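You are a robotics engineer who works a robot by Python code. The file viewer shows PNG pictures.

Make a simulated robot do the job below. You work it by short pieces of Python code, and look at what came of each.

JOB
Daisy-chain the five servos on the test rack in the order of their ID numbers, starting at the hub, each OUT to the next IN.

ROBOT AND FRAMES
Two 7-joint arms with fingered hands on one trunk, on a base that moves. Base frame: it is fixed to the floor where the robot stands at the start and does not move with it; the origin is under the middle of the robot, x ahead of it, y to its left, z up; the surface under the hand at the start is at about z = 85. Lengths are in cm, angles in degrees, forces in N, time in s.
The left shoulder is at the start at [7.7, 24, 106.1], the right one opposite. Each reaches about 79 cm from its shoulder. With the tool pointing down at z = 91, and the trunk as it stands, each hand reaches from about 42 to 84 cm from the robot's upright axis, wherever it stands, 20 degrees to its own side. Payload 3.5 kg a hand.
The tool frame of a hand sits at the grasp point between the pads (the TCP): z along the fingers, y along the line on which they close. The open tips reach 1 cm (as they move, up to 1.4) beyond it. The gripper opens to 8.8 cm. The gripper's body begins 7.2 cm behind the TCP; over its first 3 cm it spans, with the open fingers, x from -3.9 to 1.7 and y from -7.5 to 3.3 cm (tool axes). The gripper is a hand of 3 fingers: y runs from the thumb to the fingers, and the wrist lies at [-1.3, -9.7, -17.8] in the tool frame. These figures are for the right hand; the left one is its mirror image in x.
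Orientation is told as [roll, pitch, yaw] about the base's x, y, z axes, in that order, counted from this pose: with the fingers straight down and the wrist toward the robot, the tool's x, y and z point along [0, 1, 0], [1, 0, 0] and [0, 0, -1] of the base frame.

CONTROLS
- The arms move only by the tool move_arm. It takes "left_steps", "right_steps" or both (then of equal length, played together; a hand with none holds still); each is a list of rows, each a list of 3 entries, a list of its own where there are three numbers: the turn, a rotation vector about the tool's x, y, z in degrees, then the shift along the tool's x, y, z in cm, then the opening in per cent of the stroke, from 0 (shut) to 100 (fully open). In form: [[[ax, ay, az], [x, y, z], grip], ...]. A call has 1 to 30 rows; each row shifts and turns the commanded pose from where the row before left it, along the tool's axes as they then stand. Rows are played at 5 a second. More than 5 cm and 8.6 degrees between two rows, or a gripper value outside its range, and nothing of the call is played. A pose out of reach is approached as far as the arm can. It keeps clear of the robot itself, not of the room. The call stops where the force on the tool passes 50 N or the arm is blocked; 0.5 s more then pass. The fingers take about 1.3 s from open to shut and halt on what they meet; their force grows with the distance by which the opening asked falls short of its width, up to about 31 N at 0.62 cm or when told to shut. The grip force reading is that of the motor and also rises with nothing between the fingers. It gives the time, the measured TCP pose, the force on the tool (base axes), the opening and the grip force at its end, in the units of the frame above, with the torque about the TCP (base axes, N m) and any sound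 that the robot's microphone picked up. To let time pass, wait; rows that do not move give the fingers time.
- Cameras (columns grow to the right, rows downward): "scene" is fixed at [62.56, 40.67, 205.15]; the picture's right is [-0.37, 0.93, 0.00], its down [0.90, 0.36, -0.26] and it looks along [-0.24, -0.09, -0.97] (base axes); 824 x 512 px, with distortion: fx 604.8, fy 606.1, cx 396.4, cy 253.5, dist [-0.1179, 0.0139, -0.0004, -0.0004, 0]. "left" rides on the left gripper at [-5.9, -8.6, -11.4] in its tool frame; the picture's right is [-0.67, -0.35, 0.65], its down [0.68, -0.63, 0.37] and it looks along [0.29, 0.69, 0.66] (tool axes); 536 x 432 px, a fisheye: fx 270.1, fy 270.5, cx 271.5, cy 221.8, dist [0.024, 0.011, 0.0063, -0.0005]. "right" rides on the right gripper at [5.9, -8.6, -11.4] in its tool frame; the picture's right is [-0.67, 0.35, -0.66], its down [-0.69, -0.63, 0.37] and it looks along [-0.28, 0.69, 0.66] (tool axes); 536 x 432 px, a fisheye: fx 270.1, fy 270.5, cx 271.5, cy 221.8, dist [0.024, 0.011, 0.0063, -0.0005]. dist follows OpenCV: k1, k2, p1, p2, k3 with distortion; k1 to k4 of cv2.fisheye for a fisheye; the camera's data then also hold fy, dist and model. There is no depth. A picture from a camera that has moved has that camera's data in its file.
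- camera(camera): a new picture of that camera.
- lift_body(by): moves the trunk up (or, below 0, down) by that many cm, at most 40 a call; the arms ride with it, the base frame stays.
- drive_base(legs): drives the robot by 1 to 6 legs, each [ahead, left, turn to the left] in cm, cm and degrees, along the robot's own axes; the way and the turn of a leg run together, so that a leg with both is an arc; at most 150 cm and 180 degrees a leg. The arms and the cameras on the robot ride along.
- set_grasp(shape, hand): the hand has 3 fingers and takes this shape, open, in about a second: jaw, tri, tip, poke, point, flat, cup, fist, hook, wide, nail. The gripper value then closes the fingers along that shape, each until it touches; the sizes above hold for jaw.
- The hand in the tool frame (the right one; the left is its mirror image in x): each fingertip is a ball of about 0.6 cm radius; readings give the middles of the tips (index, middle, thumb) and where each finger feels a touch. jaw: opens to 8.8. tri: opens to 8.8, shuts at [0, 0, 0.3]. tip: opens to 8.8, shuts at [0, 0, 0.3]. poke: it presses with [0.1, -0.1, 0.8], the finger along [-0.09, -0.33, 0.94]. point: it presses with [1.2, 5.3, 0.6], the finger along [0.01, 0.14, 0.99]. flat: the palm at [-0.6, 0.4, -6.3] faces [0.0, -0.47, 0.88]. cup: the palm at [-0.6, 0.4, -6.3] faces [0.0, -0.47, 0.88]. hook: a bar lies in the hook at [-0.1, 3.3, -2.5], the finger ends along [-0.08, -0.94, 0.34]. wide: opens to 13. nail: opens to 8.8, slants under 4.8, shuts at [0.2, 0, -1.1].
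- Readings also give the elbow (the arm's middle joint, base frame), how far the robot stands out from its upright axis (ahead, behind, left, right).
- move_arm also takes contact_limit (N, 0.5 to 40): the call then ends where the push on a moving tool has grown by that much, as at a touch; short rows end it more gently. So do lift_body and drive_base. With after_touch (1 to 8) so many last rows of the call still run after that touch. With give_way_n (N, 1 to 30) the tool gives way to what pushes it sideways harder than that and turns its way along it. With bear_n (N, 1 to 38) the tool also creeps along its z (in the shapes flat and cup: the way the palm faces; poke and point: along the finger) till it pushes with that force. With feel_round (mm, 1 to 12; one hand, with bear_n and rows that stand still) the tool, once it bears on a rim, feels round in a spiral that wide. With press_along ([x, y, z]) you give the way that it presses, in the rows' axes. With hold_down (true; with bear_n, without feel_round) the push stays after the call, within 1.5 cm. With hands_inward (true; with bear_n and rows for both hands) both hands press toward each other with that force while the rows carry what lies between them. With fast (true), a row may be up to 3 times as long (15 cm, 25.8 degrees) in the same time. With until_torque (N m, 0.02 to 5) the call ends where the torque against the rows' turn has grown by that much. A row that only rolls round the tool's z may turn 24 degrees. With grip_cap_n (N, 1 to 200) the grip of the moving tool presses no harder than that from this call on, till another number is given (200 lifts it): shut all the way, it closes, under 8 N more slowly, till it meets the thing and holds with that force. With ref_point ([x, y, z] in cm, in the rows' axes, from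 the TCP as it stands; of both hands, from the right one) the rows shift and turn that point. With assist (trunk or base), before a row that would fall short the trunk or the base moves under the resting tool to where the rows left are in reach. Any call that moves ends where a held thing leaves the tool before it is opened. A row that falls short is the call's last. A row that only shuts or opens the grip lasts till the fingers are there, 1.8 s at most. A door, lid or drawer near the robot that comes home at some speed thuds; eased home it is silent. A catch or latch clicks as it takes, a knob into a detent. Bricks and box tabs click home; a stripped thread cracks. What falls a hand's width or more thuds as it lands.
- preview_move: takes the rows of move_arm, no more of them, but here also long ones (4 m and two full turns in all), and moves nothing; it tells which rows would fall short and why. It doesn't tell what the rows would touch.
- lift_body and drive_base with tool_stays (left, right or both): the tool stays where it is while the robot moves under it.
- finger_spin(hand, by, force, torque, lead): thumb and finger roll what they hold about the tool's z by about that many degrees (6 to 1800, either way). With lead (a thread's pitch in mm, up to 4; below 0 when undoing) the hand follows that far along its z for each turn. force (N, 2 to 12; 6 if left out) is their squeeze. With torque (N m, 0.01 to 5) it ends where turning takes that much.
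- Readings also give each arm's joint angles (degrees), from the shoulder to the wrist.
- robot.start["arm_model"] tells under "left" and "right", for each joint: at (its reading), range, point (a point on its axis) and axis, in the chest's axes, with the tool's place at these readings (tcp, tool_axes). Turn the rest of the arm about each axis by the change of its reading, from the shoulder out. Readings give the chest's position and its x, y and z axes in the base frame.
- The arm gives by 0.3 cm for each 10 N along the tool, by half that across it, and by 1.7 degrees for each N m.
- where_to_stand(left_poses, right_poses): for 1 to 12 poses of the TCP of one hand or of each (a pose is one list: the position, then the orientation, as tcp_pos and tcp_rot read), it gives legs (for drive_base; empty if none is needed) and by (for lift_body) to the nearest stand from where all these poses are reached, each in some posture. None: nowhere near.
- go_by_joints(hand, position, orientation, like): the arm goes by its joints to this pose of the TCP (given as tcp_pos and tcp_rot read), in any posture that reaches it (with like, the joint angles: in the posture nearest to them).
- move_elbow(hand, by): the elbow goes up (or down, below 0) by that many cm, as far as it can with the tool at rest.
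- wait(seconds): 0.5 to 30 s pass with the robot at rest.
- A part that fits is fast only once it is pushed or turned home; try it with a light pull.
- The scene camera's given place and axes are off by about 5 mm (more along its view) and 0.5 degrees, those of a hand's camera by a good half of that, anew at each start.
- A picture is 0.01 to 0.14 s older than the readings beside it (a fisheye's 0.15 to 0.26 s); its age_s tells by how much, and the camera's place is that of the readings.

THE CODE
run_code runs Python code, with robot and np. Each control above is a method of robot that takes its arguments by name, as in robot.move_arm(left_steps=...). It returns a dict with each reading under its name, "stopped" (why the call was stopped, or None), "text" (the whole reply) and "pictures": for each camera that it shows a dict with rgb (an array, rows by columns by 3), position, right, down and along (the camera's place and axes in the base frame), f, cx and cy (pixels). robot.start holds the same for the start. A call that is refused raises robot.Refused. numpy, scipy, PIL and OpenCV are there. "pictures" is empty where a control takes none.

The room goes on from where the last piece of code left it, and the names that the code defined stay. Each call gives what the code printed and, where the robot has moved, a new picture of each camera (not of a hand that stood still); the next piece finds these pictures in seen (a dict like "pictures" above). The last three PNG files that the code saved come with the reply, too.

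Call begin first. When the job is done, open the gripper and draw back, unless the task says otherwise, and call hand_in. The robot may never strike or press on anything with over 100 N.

Request:
begin()

```text
The code runs in /workdir/runs/start0.
clock: 0.0
left_tcp_pos: [36.86, 42.31, 114.76]
left_tcp_rot: [0.0, 0.0, -0.1]
left_force: [-0.6, -0.9, -0.2]
left_moment: [0.01, 0.0, -0.02]
left_opening: 8.78
left_gripper_force: 0.0
left_shape: jaw
left_fingertips: [[-0.54, 4.91, 0.23], [0.92, 4.97, 0.32], [-0.05, -5.03, 0.09]]
left_joint angles: [-15.3, 97.3, 79.9, 110.6, 145.0, -124.7, 70.3]
left_elbow: [9.29, 53.4, 112.6]
right_tcp_pos: [40.49, 0.72, 119.01]
right_tcp_rot: [0.1, 0.1, 0.1]
right_force: [0.7, 0.8, 0.8]
right_moment: [0.02, 0.01, -0.02]
right_opening: 8.75
right_gripper_force: 0.0
right_shape: jaw
right_fingertips: [[0.5, 4.95, 0.18], [-0.9, 5.03, 0.31], [-0.01, -4.99, 0.07]]
right_joint angles: [153.6, 50.1, -81.6, 103.1, -110.3, 111.7, -130.3]
right_elbow: [27.58, -29.07, 132.65]
trunk travel left (down, up): [-15.0, 30.5]
robot x, y, heading: [-0.04, -0.35, 0.0]
stands out: [46.9, 23.4, 60.3, 34.0]
chest position: [4.64, 0.27, 106.59]
chest axes: [[0.9697, -0.0004, -0.2445], [0.0, 1.0, -0.0015], [0.2445, 0.0015, 0.9697]]
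at 0 s; pictures: scene, right, left
```

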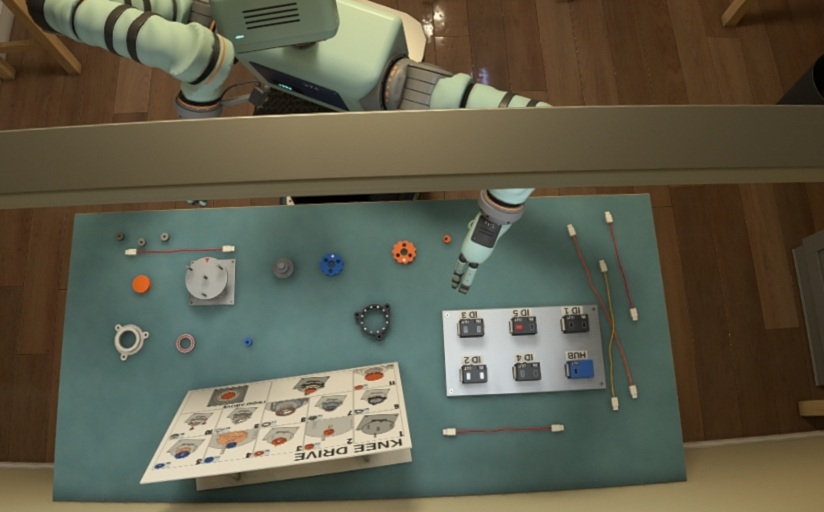

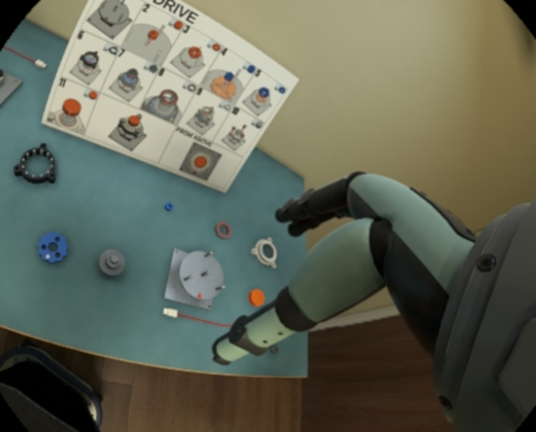

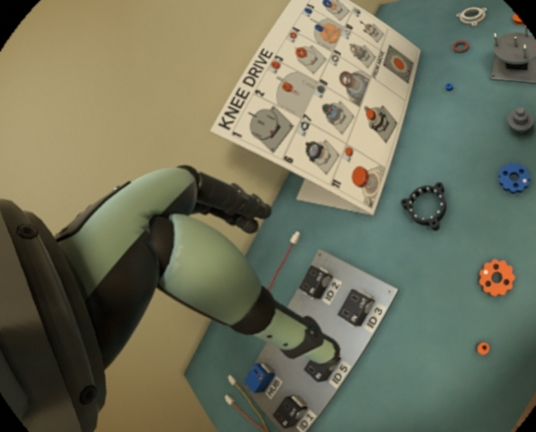

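```python
import cv2, json
from PIL import Image
print(robot.start.keys())
for k,v in robot.start['pictures'].items():
    print(k,{a:(b if a!='rgb' else b.shape) for a,b in v.items()})
print(robot.start['arm_model'])
def crop(img,x0,y0,x1,y1,s,name):
    c=img[y0:y1,x0:x1]
    c=cv2.resize(c,None,fx=s,fy=s,interpolation=cv2.INTER_CUBIC)
    Image.fromarray(c).save(name)
crop(robot.start['pictures']['scene']['rgb'],420,190,680,450,4,'a.png')
crop(robot.start['pictures']['scene']['rgb'],100,210,300,330,5,'b.png')
crop(robot.start['pictures']['left']['rgb'],200,220,420,432,4,'c.png')
```

```text
dict_keys(['stopped', 'text', 'clock', 'left_tcp_pos', 'left_tcp_rot', 'left_force', 'left_moment', 'left_opening', 'left_gripper_force', 'left_shape', 'left_fingertips', 'left_joint angles', 'left_elbow', 'right_tcp_pos', 'right_tcp_rot', 'right_force', 'right_moment', 'right_opening', 'right_gripper_force', 'right_shape', 'right_fingertips', 'right_joint angles', 'right_elbow', 'trunk travel left (down, up)', 'robot x, y, heading', 'stands out', 'chest position', 'chest axes', 'pictures', 'arm_model'])
scene {'position': array([ 62.56,  40.67, 205.15]), 'right': array([-0.3683,  0.9297,  0.    ]), 'down': array([ 0.8989,  0.3561, -0.2551]), 'along': array([-0.2372, -0.094 , -0.9669]), 'f': 604.8, 'cx': 396.4, 'cy': 253.5, 'fy': 606.1, 'dist': array([-0.1179,  0.0139, -0.0004, -0.0004,  0.    ]), 'model': 'radial', 'age_s': 0.022, 'rgb': (512, 824, 3)}
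right {'position': array([ 31.86,   6.43, 130.31]), 'right': array([ 0.3519, -0.6691,  0.6546]), 'down': array([-0.6299, -0.6866, -0.3631]), 'along': array([ 0.6923, -0.2845, -0.6631]), 'f': 270.1, 'cx': 271.5, 'cy': 221.8, 'fy': 270.5, 'dist': array([ 0.024 ,  0.011 ,  0.0063, -0.0005]), 'model': 'fisheye', 'age_s': 0.232, 'rgb': (432, 536, 3)}
left {'position': array([ 28.26,  36.38, 126.24]), 'right': array([-0.3504, -0.6704, -0.6541]), 'down': array([-0.629 ,  0.6859, -0.366 ]), 'along': array([ 0.6939,  0.2831, -0.662 ]), 'f': 270.1, 'cx': 271.5, 'cy': 221.8, 'fy': 270.5, 'dist': array([ 0.024 ,  0.011 ,  0.0063, -0.0005]), 'model': 'fisheye', 'age_s': 0.241, 'rgb': (432, 536, 3)}
{'left': {'at': [-15.33, 97.28, 79.88, 110.59, 144.99, -124.7, 70.32], 'range': [[-66.0, 170.0], [-23.0, 147.0], [-147.0, 147.0], [2.0, 144.0], [-164.0, 164.0], [-164.0, 164.0], [-172.0, 172.0]], 'point': [[3.68, 17.14, 0.09], [3.15, 23.86, 0.17], [2.73, 32.8, 1.38], [2.98, 53.37, 6.8], [7.06, 51.89, 15.35], [15.07, 43.27, 30.82], [19.36, 43.27, 27.38]], 'axis': [[0.0012, -0.9549, -0.2969], [0.9651, 0.0788, -0.2497], [0.0462, -0.9899, -0.1339], [0.9048, 0.0983, -0.4143], [-0.4125, 0.4435, -0.7957], [-0.9005, -0.2905, -0.3237], [-0.78, -0.0012, 0.6258]], 'slides': [False, False, False, False, False, False, False], 'tcp': [28.84, 42.03, 15.97], 'tool_axes': [[0.0005, 1.0, 0.0025], [0.9692, -0.001, 0.2463], [0.2463, 0.0023, -0.9692]]}, 'right': {'at': [153.64, 50.14, -81.55, 103.12, -110.35, 111.75, -130.3], 'range': [[-66.0, 170.0], [-23.0, 147.0], [-147.0, 147.0], [2.0, 144.0], [-164.0, 164.0], [-164.0, 164.0], [-172.0, 172.0]], 'point': [[3.69, -17.46, 0.04], [4.57, -23.09, 3.64], [7.91, -25.79, 11.59], [16.02, -29.33, 30.94], [17.31, -20.42, 34.25], [17.69, -1.04, 35.66], [21.97, -1.02, 32.22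]], 'axis': [[-0.0005, -0.9558, 0.2941], [0.8972, -0.1302, -0.4219], [0.3702, -0.2987, 0.8796], [-0.9228, -0.01, 0.385], [0.0194, 0.9972, 0.0724], [-0.0248, 0.5621, -0.8267], [0.7793, 0.0026, -0.6266]], 'slides': [False, False, False, False, False, False, False], 'tcp': [31.44, 0.29, 20.8], 'tool_axes': [[-0.0014, 1.0, 0.0024], [0.9695, 0.0008, 0.2453], [0.2453, 0.0026, -0.9695]]}}
at 0 s; pictures: a.png, b.png, c.png
```

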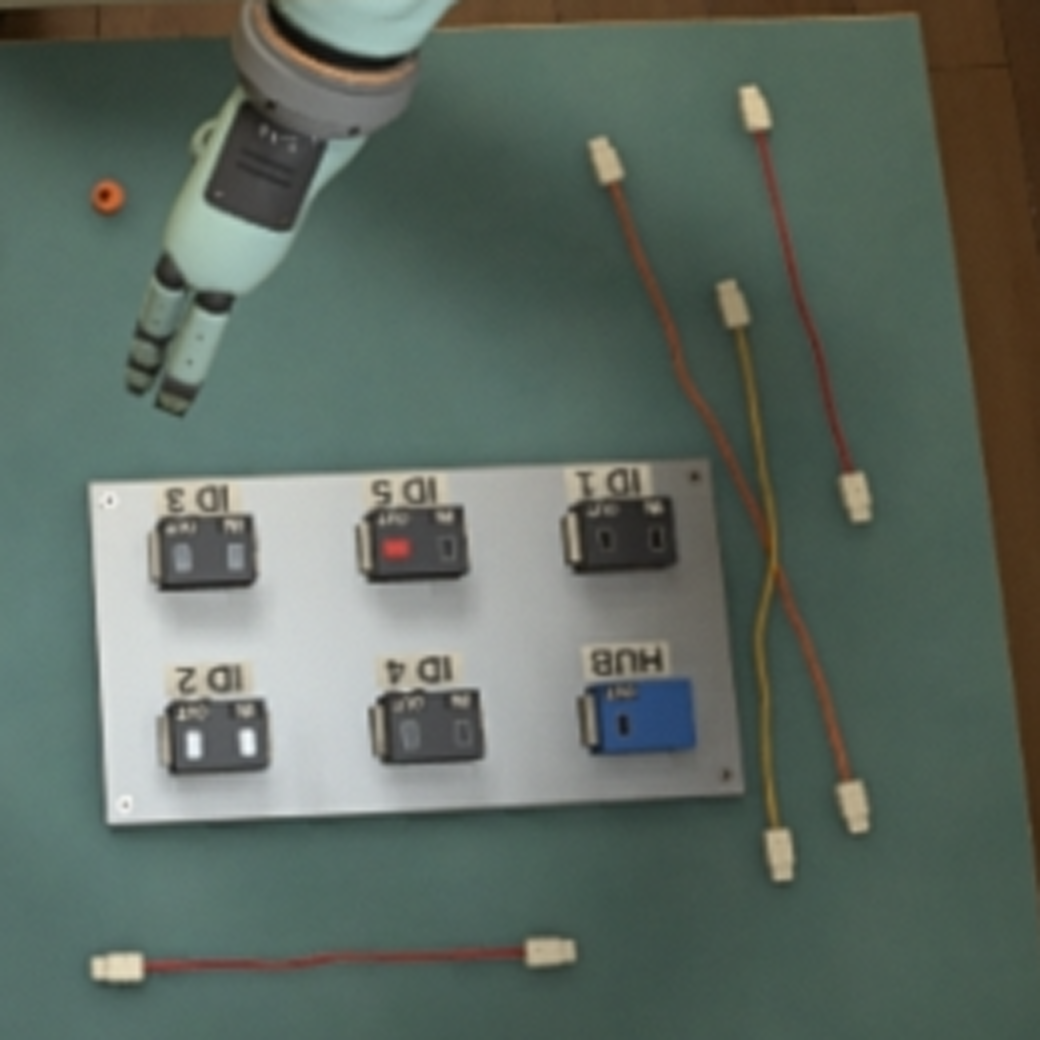

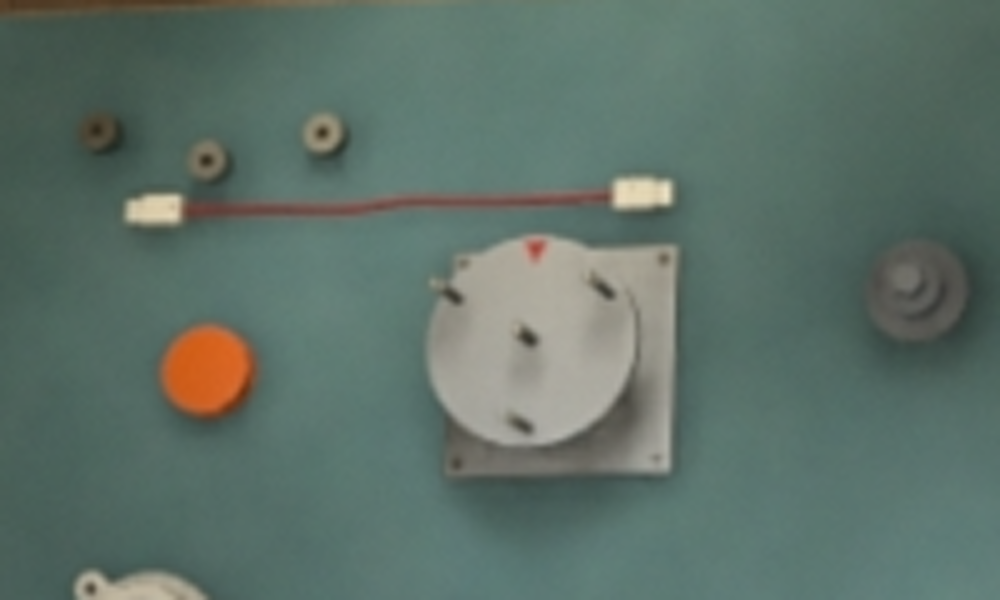

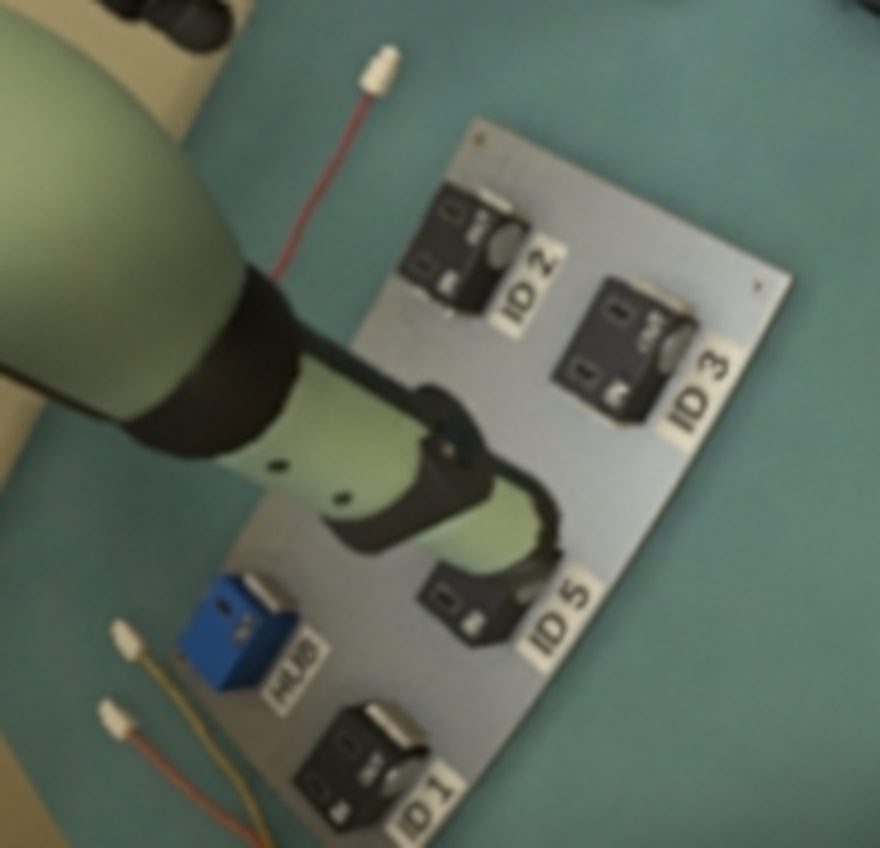

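```python
from scipy.spatial.transform import Rotation as Rot
np.set_printoptions(precision=2,suppress=True,linewidth=150)
def Kof(p): return np.array([[p['f'],0,p['cx']],[0,p['fy'],p['cy']],[0,0,1.]])
def Rof(p): return np.array([p['right'],p['down'],p['along']])
def ray(p,u,v):
    pt=np.array([[[u,v]]],float)
    if p['model']=='fisheye': n=cv2.fisheye.undistortPoints(pt,Kof(p),np.array(p['dist'],float))
    else: n=cv2.undistortPoints(pt,Kof(p),np.array(p['dist'],float))
    d=Rof(p).T@np.array([n[0,0,0],n[0,0,1],1.]); return d/np.linalg.norm(d)
def atz(p,u,v,z):
    d=ray(p,u,v); o=np.array(p['position']); return o+d*(z-o[2])/d[2]
def proj(p,X):
    X=np.atleast_2d(np.array(X,float)); c=(X-np.array(p['position']))@Rof(p).T
    if p['model']=='fisheye':
        r=np.hypot(c[:,0],c[:,1]); th=np.arctan2(r,c[:,2]); k=p['dist']
        td=th*(1+k[0]*th**2+k[1]*th**4+k[2]*th**6+k[3]*th**8)
        s=td/np.maximum(r,1e-9)
        return np.stack([p['f']*c[:,0]*s+p['cx'],p['fy']*c[:,1]*s+p['cy']],1)
    x=c[:,0]/c[:,2];y=c[:,1]/c[:,2];r2=x*x+y*y;k=p['dist']
    f=1+k[0]*r2+k[1]*r2*r2+k[4]*r2**3
    xd=x*f+2*k[2]*x*y+k[3]*(r2+2*x*x); yd=y*f+k[2]*(r2+2*y*y)+2*k[3]*x*y
    return np.stack([p['f']*xd+p['cx'],p['fy']*yd+p['cy']],1)
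def tri(obs):
    A=np.zeros((3,3));b=np.zeros(3)
    for p,u,v in obs:
        d=ray(p,u,v);M=np.eye(3)-np.outer(d,d);A+=M;b+=M@np.array(p['position'])
    X=np.linalg.solve(A,b)
    return X,[np.round(proj(p,X)[0]-[u,v],1) for p,u,v in obs]
S0=robot.start['pictures']['scene'];L0=robot.start['pictures']['left'];R0p=robot.start['pictures']['right']
def a(u,v): return (420+(u+.5)/4-.5,190+(v+.5)/4-.5)
def c(u,v): return (200+(u+.5)/4-.5,220+(v+.5)/4-.5)
print(tri([(S0,*a(118,968)),(L0,*c(382,70))]))
print(tri([(S0,*a(108,499)),(L0,*c(757,288))]))
print(tri([(S0,*a(125,805)),(L0,*c(480,138))]))
print('3out',tri([(S0,*a(182,558)),(L0,*c(620,309))]))
print('3in',tri([(S0,*a(235,556)),(L0,*c(585,370))]))
print('2out',tri([(S0,*a(194,744)),(L0,*c(453,210))]))
print('1out',tri([(S0,*a(605,540)),(L0,*c(350,742))]))
for n,(u,v) in dict(orA=(605,160),orB=(853,805),yeA=(733,302),yeB=(780,853),r1A=(755,108),r1B=(855,495),r2A=(118,968),r2B=(550,952),c1=(90,483),c2=(708,459),c3=(743,793),c4=(108,825)).items():
    print(n,atz(S0,*a(u,v),85.4))
for n,(u,v) in dict(r3A=(131,252),r3B=(229,249),t1=(76,214),t2=(649,194),t3=(686,481),t4=(53,500)).items(): print(n,atz(S0,u,v,85.2))
for n,(u,v) in dict(o3=(182,558),i3=(235,556),o2=(194,744),i2=(247,742),o5=(397,548),i5=(448,547),o4=(410,736),i4=(463,734),o1=(605,540),i1=(656,538),oh=(623,724)).items(): print(n,atz(S0,*a(u,v),89))
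def topview(p,x0,x1,y0,y1,z,s,name=None):
    # picture: up = +x, left = +y
    H=int((x1-x0)*s);W=int((y1-y0)*s)
    xs=x1-(np.arange(H)+.5)/s; ys=y1-(np.arange(W)+.5)/s
    X,Y=np.meshgrid(xs,ys,indexing='ij')
    uv=proj(p,np.stack([X.ravel(),Y.ravel(),np.full(X.size,z)],1)).astype(np.float32)
    im=cv2.remap(p['rgb'],uv[:,0].reshape(H,W),uv[:,1].reshape(H,W),cv2.INTER_CUBIC)
    if name: Image.fromarray(im).save(name)
    return im
im=topview(S0,0,120,-40,110,85,7,'a.png')
```

```text
(array([62.39, 51.08, 85.88]), [array([-1.8, -0.2]), array([-1. ,  1.4])])
(array([41.37, 42.65, 86.07]), [array([-1.7, -0.2]), array([-1.3,  1.7])])
(array([55.09, 48.64, 86.2 ]), [array([-1.9, -0.2]), array([-1.2,  1.6])])
3out (array([43.27, 46.92, 88.7 ]), [array([-2., -0.]), array([-1.4,  2.1])])
3in (array([42.24, 49.34, 88.62]), [array([-1.8,  0.1]), array([-1.2,  1.9])])
2out (array([51.42, 50.52, 88.96]), [array([-1.9, -0. ]), array([-1.2,  1.7])])
1out (array([34.76, 66.37, 88.13]), [array([-0.6,  0.4]), array([-0.2,  0.8])])
orA [14.96 61.05 85.4 ]
orB [42.04 82.89 85.4 ]
yeA [19.77 69.62 85.4 ]
yeB [45.56 80.1  85.4 ]
r1A [ 9.2  67.74 85.4 ]
r1B [27.12 78.52 85.4 ]
r2A [62.28 51.46 85.4 ]
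r2B [54.09 70.81 85.4 ]
c1 [40.74 41.87 85.4 ]
c2 [28.12 70.79 85.4 ]
c3 [43.44 77.46 85.4 ]
c4 [56.12 48.61 85.4 ]
r3A [ 53.37 -22.93  85.2 ]
r3B [45.03 -3.61 85.2 ]
t1 [ 50.46 -38.63  85.2 ]
t2 [ 0.78 74.77 85.2 ]
t3 [54.89 98.35 85.2 ]
t4 [104.29 -15.17  85.2 ]
o3 [43.18 47.25 89.  ]
i3 [42.16 49.61 89.  ]
o2 [51.29 50.85 89.  ]
i2 [50.29 53.17 89.  ]
o5 [38.92 56.83 89.  ]
i5 [37.97 59.15 89.  ]
o4 [47.21 60.36 89.  ]
i4 [46.2  62.72 89.  ]
o1 [34.84 66.27 89.  ]
i1 [33.84 68.61 89.  ]
oh [42.98 69.84 89.  ]
at 0 s; pictures: a.png
```

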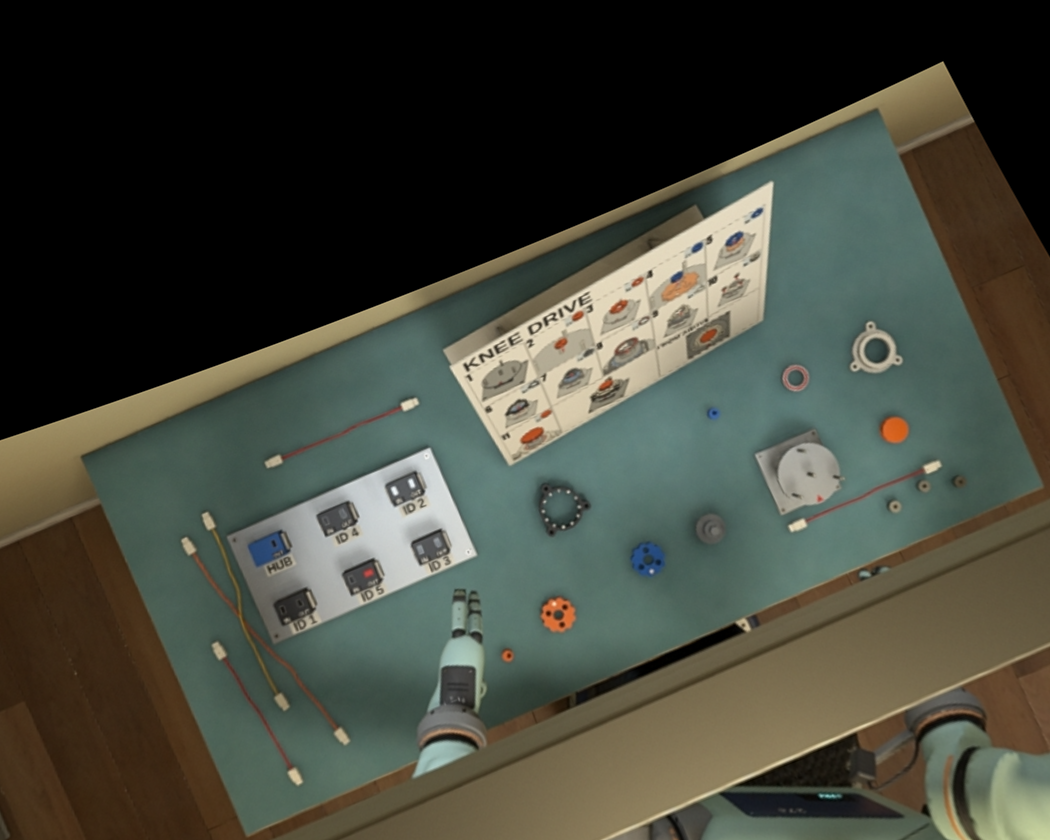

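```python
import time
TH=np.radians(23.6)
T=np.array([[np.cos(TH),-np.sin(TH),0],[np.sin(TH),np.cos(TH),0],[0,0,1]])  # table->base
def toT(X): return np.array(X,float)@T
def toB(X): return np.array(X,float)@T.T
RZ=np.array([[0,1,0],[1,0,0],[0,0,-1.]]).T
def rpy2R(r): return Rot.from_euler('xyz',r,degrees=True).as_matrix()@RZ
def R2rpy(R): return Rot.from_matrix(R@RZ.T).as_euler('xyz',degrees=True)
ST=dict(robot.start)
def upd(r):
    for k,v in r.items():
        if k!='pictures': ST[k]=v
    return r
def pose(h): return toT(ST[h+'_tcp_pos']), T.T@rpy2R(ST[h+'_tcp_rot'])
def show(hs=('left','right')):
    for h in hs:
        p,R=pose(h); print(h,p,R2rpy(R),'F',toT(ST[h+'_force']),'open',ST[h+'_opening'],'g',ST[h+'_gripper_force'],'J',ST[h+'_joint angles'])
    print('stopped',ST['stopped'],'base',toT([*ST['robot x, y, heading'][:2],0])[:2],ST['robot x, y, heading'][2],'clock',ST['clock'])
def TP(p):
    q=dict(p)
    for k in ('position','right','down','along'): q[k]=toT(p[k])
    return q
def cam(n):
    r=robot.camera(camera=n); upd(r); return TP(r['pictures'][n])
r=upd(robot.drive_base(legs=[[-3,0,0],[0,0,23.6],[0,36,0]]))
print(r['text']); show()
```

```text
clock: 4.6
left_tcp_pos: [-0.46, 86.23, 114.78]
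left_tcp_rot: [-0.1, 0.0, 23.5]
left_force: [-0.3, 0.2, -0.3]
left_moment: [0.0, 0.02, -0.05]
left_opening: 8.78
left_gripper_force: 0.0
left_shape: jaw
left_fingertips: [[-0.54, 4.91, 0.23], [0.92, 4.97, 0.32], [-0.05, -5.03, 0.09]]
left_joint angles: [-15.3, 97.4, 79.9, 110.5, 145.1, -124.7, 70.4]
left_elbow: [-30.49, 85.51, 112.36]
right_tcp_pos: [19.56, 49.43, 118.96]
right_tcp_rot: [0.1, 0.2, 23.6]
right_force: [-0.5, -0.7, 0.5]
right_moment: [-0.02, 0.0, -0.02]
right_opening: 8.76
right_gripper_force: 0.1
right_shape: jaw
right_fingertips: [[0.5, 4.95, 0.18], [-0.9, 5.03, 0.31], [-0.01, -4.99, 0.07]]
right_joint angles: [153.6, 50.2, -81.6, 103.1, -110.3, 111.8, -130.4]
right_elbow: [19.85, 17.0, 132.98]
trunk travel left (down, up): [-15.0, 30.5]
robot x, y, heading: [-17.39, 32.61, 23.5]
stands out: [46.9, 25.7, 60.3, 34.0]
chest position: [-13.18, 34.63, 106.74]
chest axes: [[0.8891, 0.3869, -0.2445], [-0.3994, 0.9168, -0.0014], [0.2236, 0.0988, 0.9697]]
left [ 34.1   79.2  114.78] [-0.1  0.  -0.1] F [-0.19  0.3  -0.3 ] open 8.78 g 0.0 J [-15.3, 97.4, 79.9, 110.5, 145.1, -124.7, 70.4]
right [ 37.71  37.46 118.96] [0.1 0.2 0. ] F [-0.74 -0.44  0.5 ] open 8.76 g 0.1 J [153.6, 50.2, -81.6, 103.1, -110.3, 111.8, -130.4]
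stopped None base [-2.88 36.84] 23.5 clock 4.6
at 5 s; pictures: scene, right, left
```

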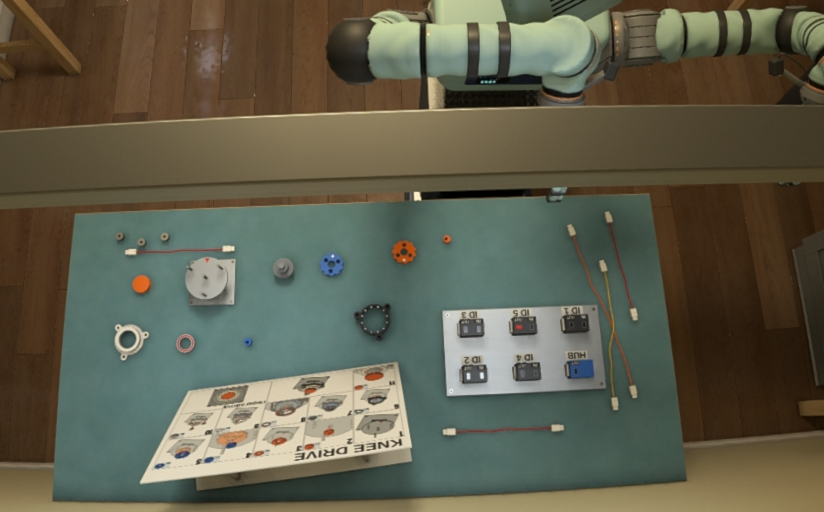

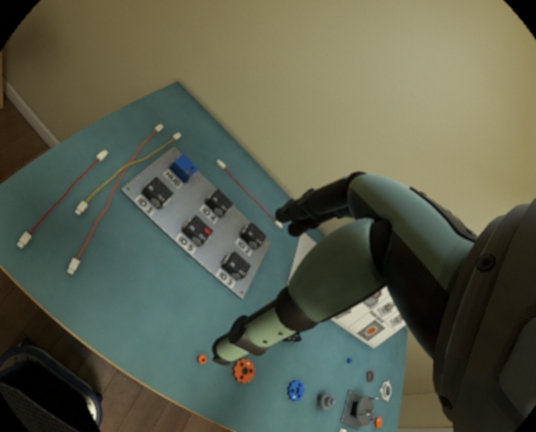

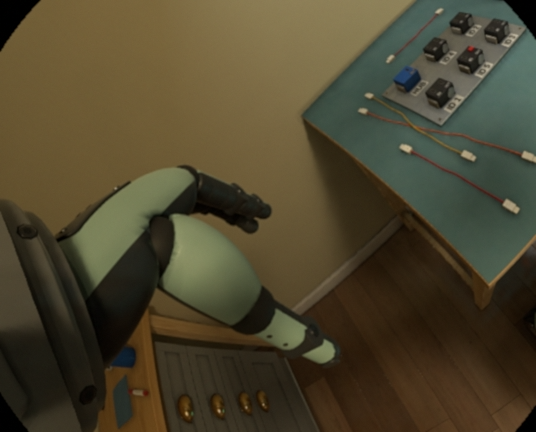

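```python
GR={'left':100,'right':100}
def E(r=0,p=0,y=0): return rpy2R([r,p,y])
def rows_to(p0,R0,p1,R1,g,ds=3.0,da=7.0,n=None):
    rv=Rot.from_matrix(R0.T@R1).as_rotvec()
    if n is None: n=int(max(1,np.ceil(np.linalg.norm(p1-p0)/ds),np.ceil(np.degrees(np.linalg.norm(rv))/da)))
    out=[];R=R0.copy()
    for i in range(n):
        out.append([np.degrees(rv/n).tolist(),(R.T@(p1-p0)/n).tolist(),float(g)])
        R=R@Rot.from_rotvec(rv/n).as_matrix()
    return out
def path_rows(h,wps,g=None,ds=3.0,da=7.0,start=None):
    p,R=start or pose(h); rows=[]
    for q,Q in wps:
        q=p if q is None else np.array(q,float); Q=R if Q is None else Q
        rows+=rows_to(p,R,q,Q,GR[h] if g is None else g,ds,da); p,R=q,Q
    return rows
LAST={}
def play(**kw):
    r=upd(robot.move_arm(**kw))
    for k,v in r['pictures'].items(): LAST[k]=TP(v)
    return r
def mv(h,p=None,R=None,g=None,ds=3.0,da=7.0,**kw):
    if g is not None: GR[h]=g
    rows=path_rows(h,[(p,R)],None,ds,da)
    for i in range(0,len(rows),30):
        r=play(**{h+'_steps':rows[i:i+30]},**kw)
        if r['stopped']: print('STOP',r['stopped']); break
    return r
def prev(h,wps,start=None):
    rows=path_rows(h,wps,None,8,20)
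    r=robot.preview_move(**{h+'_steps':rows[:30]}); print(len(rows),r['text'][:700]); return r
prev('left',[([42,70,100],E())])
prev('right',[([50,25,105],E())])
```

```text
3 every row is in reach
left fingertips at the last pose, as now bent (base frame): [[15.0, 82.3, 100.0], [14.5, 83.6, 99.9], [5.7, 78.8, 100.1]]
3 every row is in reach
right fingertips at the last pose, as now bent (base frame): [[40.0, 45.2, 105.0], [40.7, 43.9, 104.9], [31.2, 40.8, 105.1]]
at 5 s; pictures: scene
```

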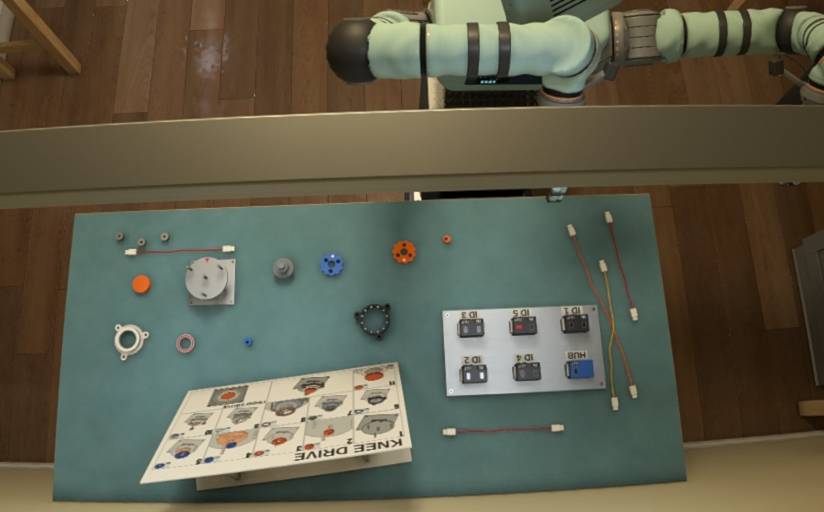

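```python
mv('right',[46,18,112],E())
mv('left',[50,68,100],E())
mv('left',[54,66,90],E())
show()
L1=cam('left')
def mark(p,X,s,half,name,pts=()):
    u,v=proj(p,X)[0]; x0=int(u-half);y0=int(v-half)
    M=np.array([[s,0,-x0*s+(s-1)/2],[0,s,-y0*s+(s-1)/2]],float)
    im=cv2.warpAffine(p['rgb'],M,(2*half*s,2*half*s),flags=cv2.INTER_CUBIC)
    for q in pts:
        w=M@np.append(proj(p,q)[0],1); cv2.circle(im,(int(round(w[0])),int(round(w[1]))),3,(255,0,255),-1)
    print(name,'x0,y0,s',x0,y0,s)
    Image.fromarray(im).save(name); return lambda U,V:((U-(s-1)/2)/s+x0,(V-(s-1)/2)/s+y0)
crop(L1['rgb'],0,0,536,432,2,'a.png')
```

```text
left [53.9  66.09 89.94] [-0.1  0.  -0.1] F [ 0.34 -0.48  0.4 ] open 8.78 g 0.1 J [-45.0, 138.7, 47.7, 105.2, 89.2, -42.4, 74.3]
right [ 45.92  17.96 112.11] [0.2 0.1 0. ] F [ 0.35  0.06 -0.3 ] open 8.76 g 0.1 J [138.3, 82.2, -87.2, 116.8, -115.2, 98.0, -145.2]
stopped None base [-2.88 36.83] 23.5 clock 11.5
at 12 s; pictures: scene, right, left, a.png
```

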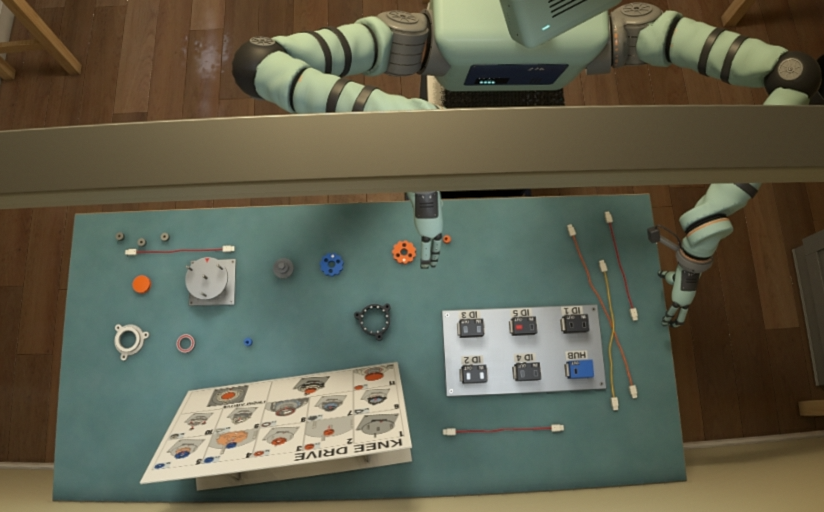

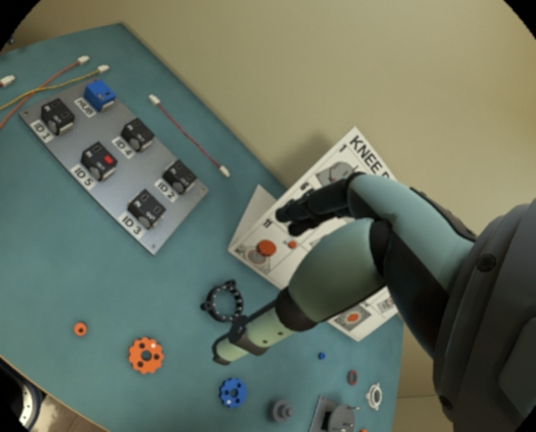

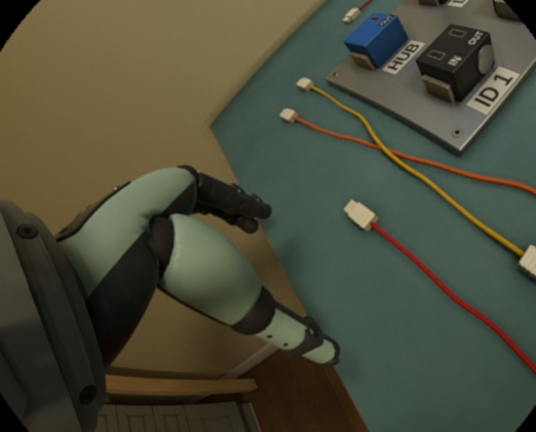

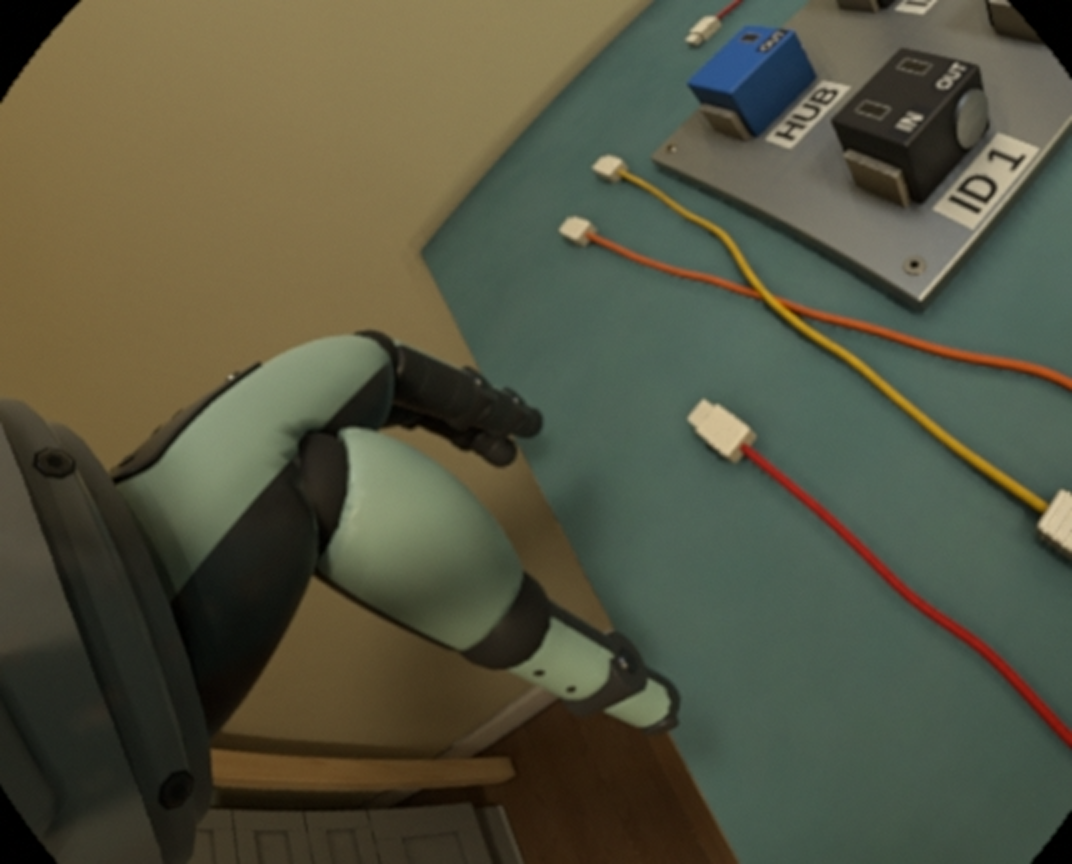

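```python
V={}
mv('left',[50,61,87.5],E())
V['a']=cam('left')
mv('left',[56,59,91],E())
mv('left',[63,56.5,88.5],E())
V['b']=cam('left')
mv('left',[71,56.5,88.5],E())
V['c']=cam('left')
show(['left'])
mark(V['a'],[46,55.5,85.4],6,80,'a.png')
mark(V['b'],[58.5,48,88.7],6,80,'b.png')
mark(V['c'],[67.3,48,88.7],6,80,'c.png')
```

```text
left [56.95 58.86 90.89] [ 0.1  0.  -0.2] F [-0.35  0.7   0.1 ] open 8.78 g 0.0 J [-63.8, 146.1, 76.6, 98.0, 89.7, -60.2, 80.9]
stopped None base [-2.88 36.83] 23.5 clock 16.0
a.png x0,y0,s 329 190 6
b.png x0,y0,s 330 61 6
c.png x0,y0,s 257 19 6
at 16 s; pictures: scene, left, a.png, b.png, c.png
```

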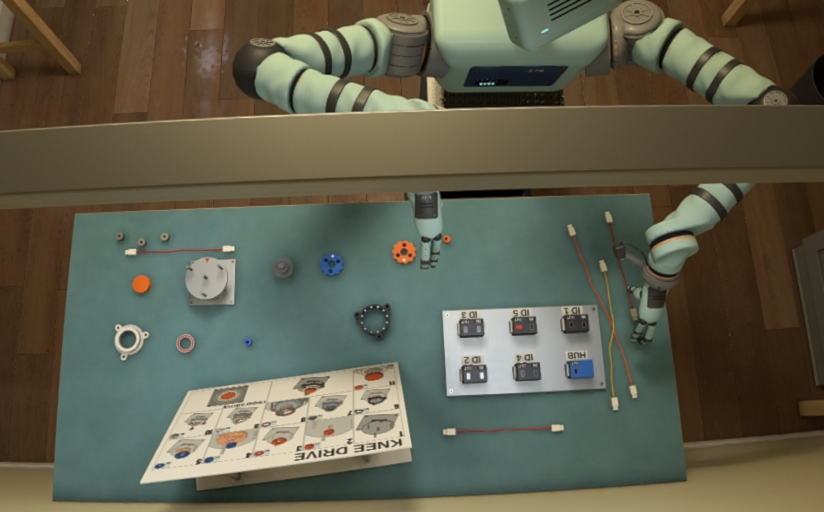

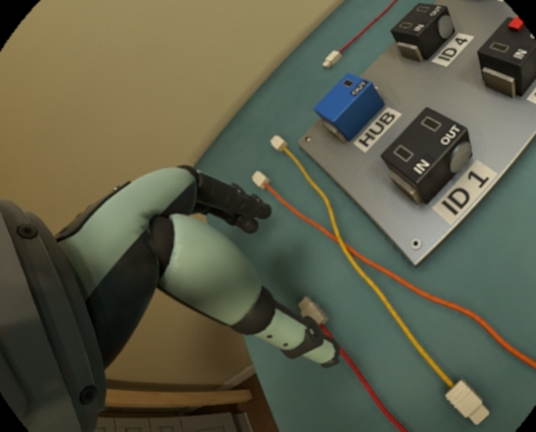

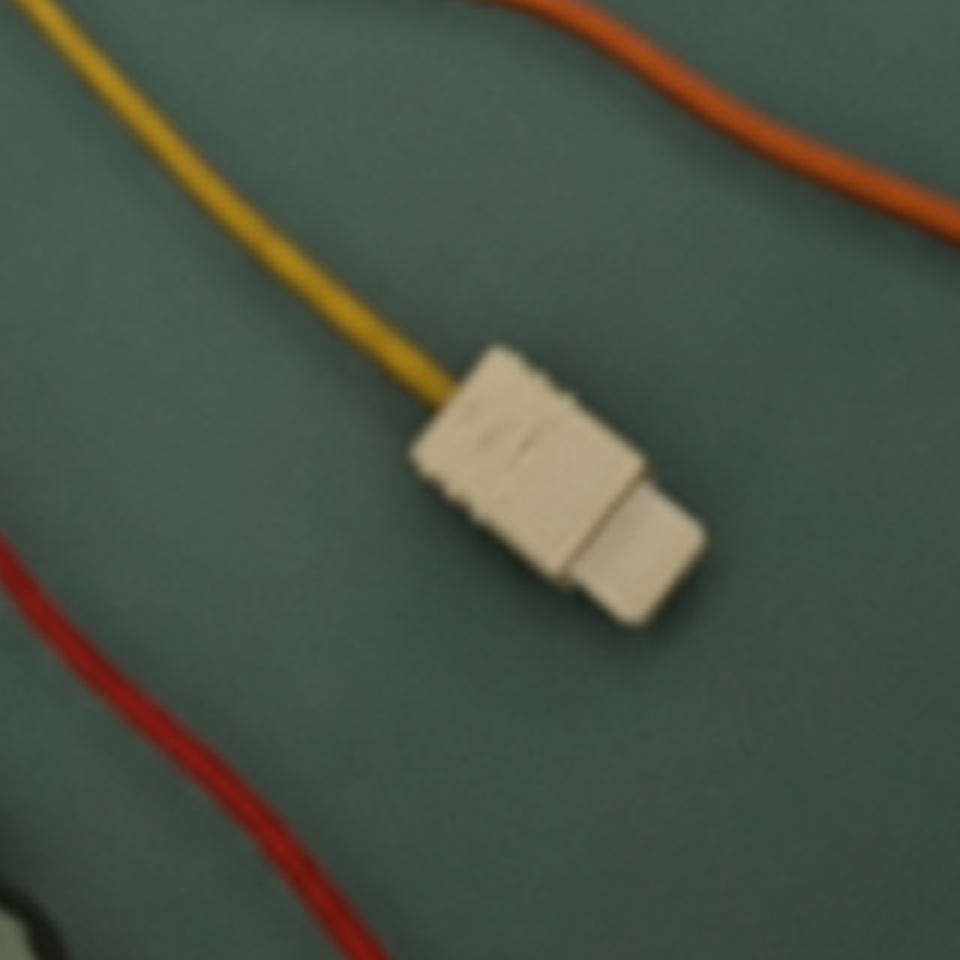

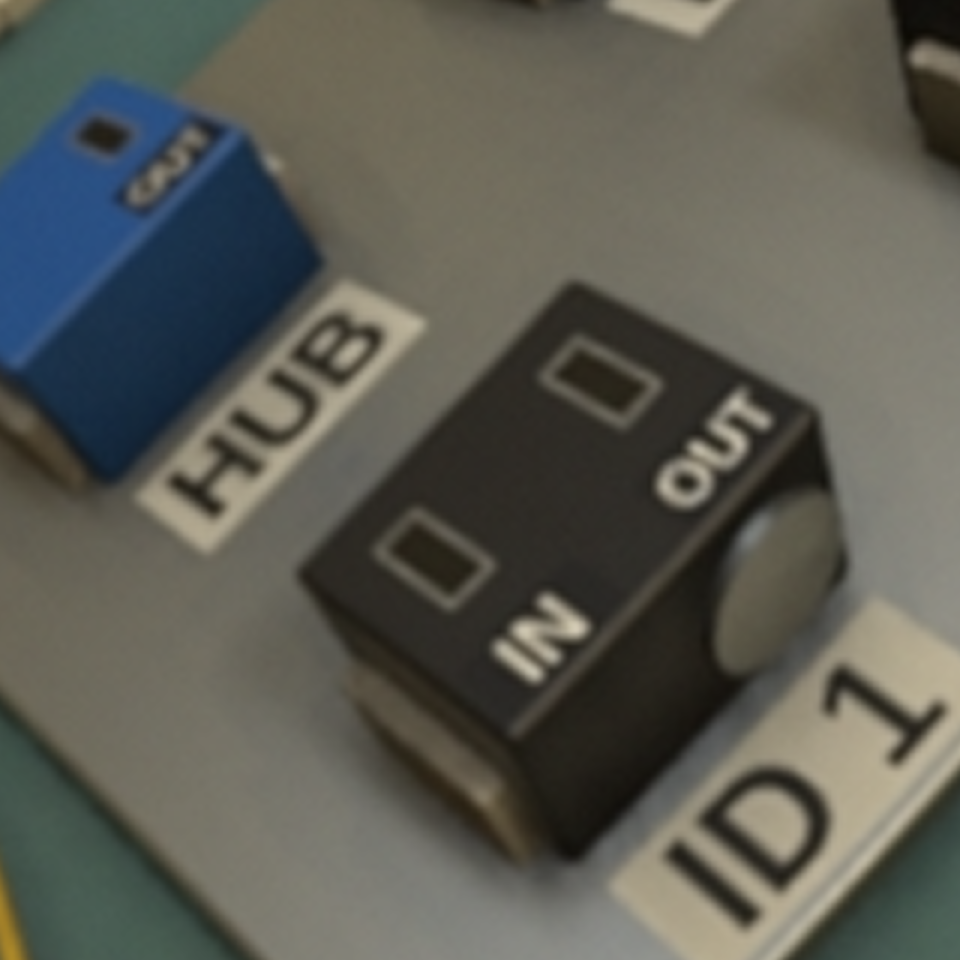

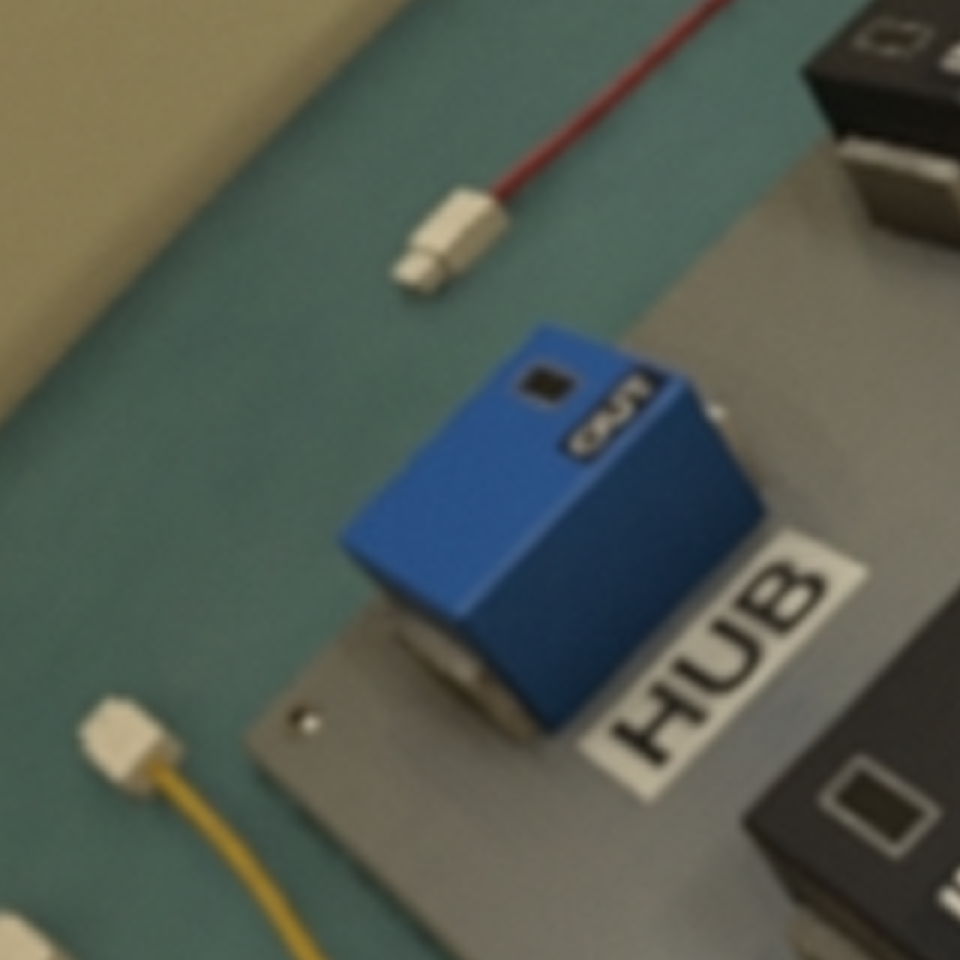

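```python
from scipy.optimize import least_squares
AM=robot.start['arm_model']
def chest(): return toT(ST['chest position']), T.T@np.array(ST['chest axes']).T
def fk(h,q,ch=None,full=False):
    m=AM[h]; R=np.eye(3); t=np.zeros(3); pts=[]
    for i in range(7):
        pt=np.array(m['point'][i]); ax=np.array(m['axis'][i]); ax=ax/np.linalg.norm(ax)
        pts.append(R@pt+t)
        Ri=Rot.from_rotvec(ax*np.radians(q[i]-m['at'][i])).as_matrix()
        t=R@(pt-Ri@pt)+t; R=R@Ri
    cp,cR=ch or chest()
    p=cp+cR@(R@np.array(m['tcp'])+t); Rt=cR@R@np.array(m['tool_axes']).T
    if full: return p,Rt,np.array([cp+cR@x for x in pts])
    return p,Rt
for h in ('left','right'):
    p,R,pts=fk(h,ST[h+'_joint angles'],full=True); print(h,p,pose(h)[0],R2rpy(R),R2rpy(pose(h)[1])); print(pts)
print(chest(),ST['trunk travel left (down, up)'])
def ik(h,p,R,q0,ch=None,w=0.002):
    lo,hi=np.array(AM[h]['range']).T; q0=np.clip(np.array(q0,float),lo+1,hi-1)
    def f(q):
        a,B=fk(h,q,ch); return np.r_[a-p,np.degrees(Rot.from_matrix(R.T@B).as_rotvec())*0.3,(q-q0)*w]
    s=least_squares(f,q0,bounds=(lo,hi),max_nfev=60)
    return s.x,np.linalg.norm(s.fun[:6])
def ikall(h,p,R,ch=None,n=30,seed=0):
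    lo,hi=np.array(AM[h]['range']).T; rng=np.random.default_rng(seed); out=[]
    for i in range(n):
        q,e=ik(h,np.array(p,float),R,lo+(hi-lo)*rng.uniform(.15,.85,7),ch)
        if e<0.1: out.append((np.min(np.minimum(q-lo,hi-q)),q,fk(h,q,ch,True)[2][3]))
    out.sort(key=lambda x:-x[0]); return out
for o in ikall('left',[63,56.5,89],E())[:12]: print(round(o[0]),o[1].round(),o[2].round())
prev('left',[([71,56.5,88.5],E())])
```

```text
left [56.72 58.72 91.26] [56.95 58.86 90.89] [ 0.18 -0.11 -0.07] [ 0.1  0.  -0.2]
[[  5.63  54.03 105.63]
 [  4.17  60.44 107.11]
 [ 10.21  66.41 110.2 ]
 [ 26.46  78.52 116.65]
 [ 34.54  73.7  114.8 ]
 [ 47.    59.95 109.03]
 [ 50.31  59.95 104.64]]
right [ 45.63  17.87 112.41] [ 45.91  17.99 112.07] [0.01 0.04 0.05] [0.2 0.2 0. ]
[[  5.58  19.43 105.57]
 [  7.67  13.72 108.48]
 [ 11.35   6.74 112.87]
 [ 21.92  -7.78 124.29]
 [ 27.72  -0.8  127.38]
 [ 35.95  16.58 130.2 ]
 [ 39.26  16.59 125.81]]
(array([  2.02,  36.9 , 106.46]), array([[ 0.97,  0.  ,  0.25],
       [-0.  ,  1.  , -0.  ],
       [-0.25,  0.  ,  0.97]])) [-15.0, 30.5]
54 [ 76.  53. -45.  90.  78. -93.  76.] [ 33.  77. 101.]
54 [ 80.  56. -53.  90.  80. -88.  77.] [ 33.  77. 103.]
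53 [ 95.  62. -76.  91.  84. -73.  79.] [ 33.  78. 109.]
49 [  64.   32.  -14.   89.   66. -115.   67.] [32. 70. 92.]
44 [  62.   23.   -4.   89.   59. -120.   61.] [32. 67. 90.]
43 [  62.   21.   -2.   89.   57. -121.   59.] [32. 66. 89.]
42 [  62.   19.    0.   89.   55. -122.   57.] [32. 65. 89.]
30 [ 121.   59. -117.   91. -116.   48. -124.] [ 33.  74. 119.]
30 [  98.   62.  -82.   91. -134.   70. -139.] [ 33.  77. 111.]
17 [  68.   -6.   28.   90.   24. -121.   30.] [31. 53. 89.]
16 [ 130.   54. -131.   90.   93.  -38.   81.] [ 33.  71. 121.]
14 [  70.   -9.   33.   90.   18. -118.   25.] [31. 51. 90.]
2 left hand would fall short: row 1, 2 (row 1: joint 1, 2 at its end (1 is at the shoulder); short by 7.2 cm and 0.0 degrees; another posture of the arm reaches the last pose; with assist the robot looks for a place from which the rows are in reach)
left fingertips at the last pose, as now bent (base frame): [[47.0, 81.7, 88.1], [46.6, 83.1, 88.0], [37.8, 78.2, 88.2]]
at 16 s; pictures: scene
```

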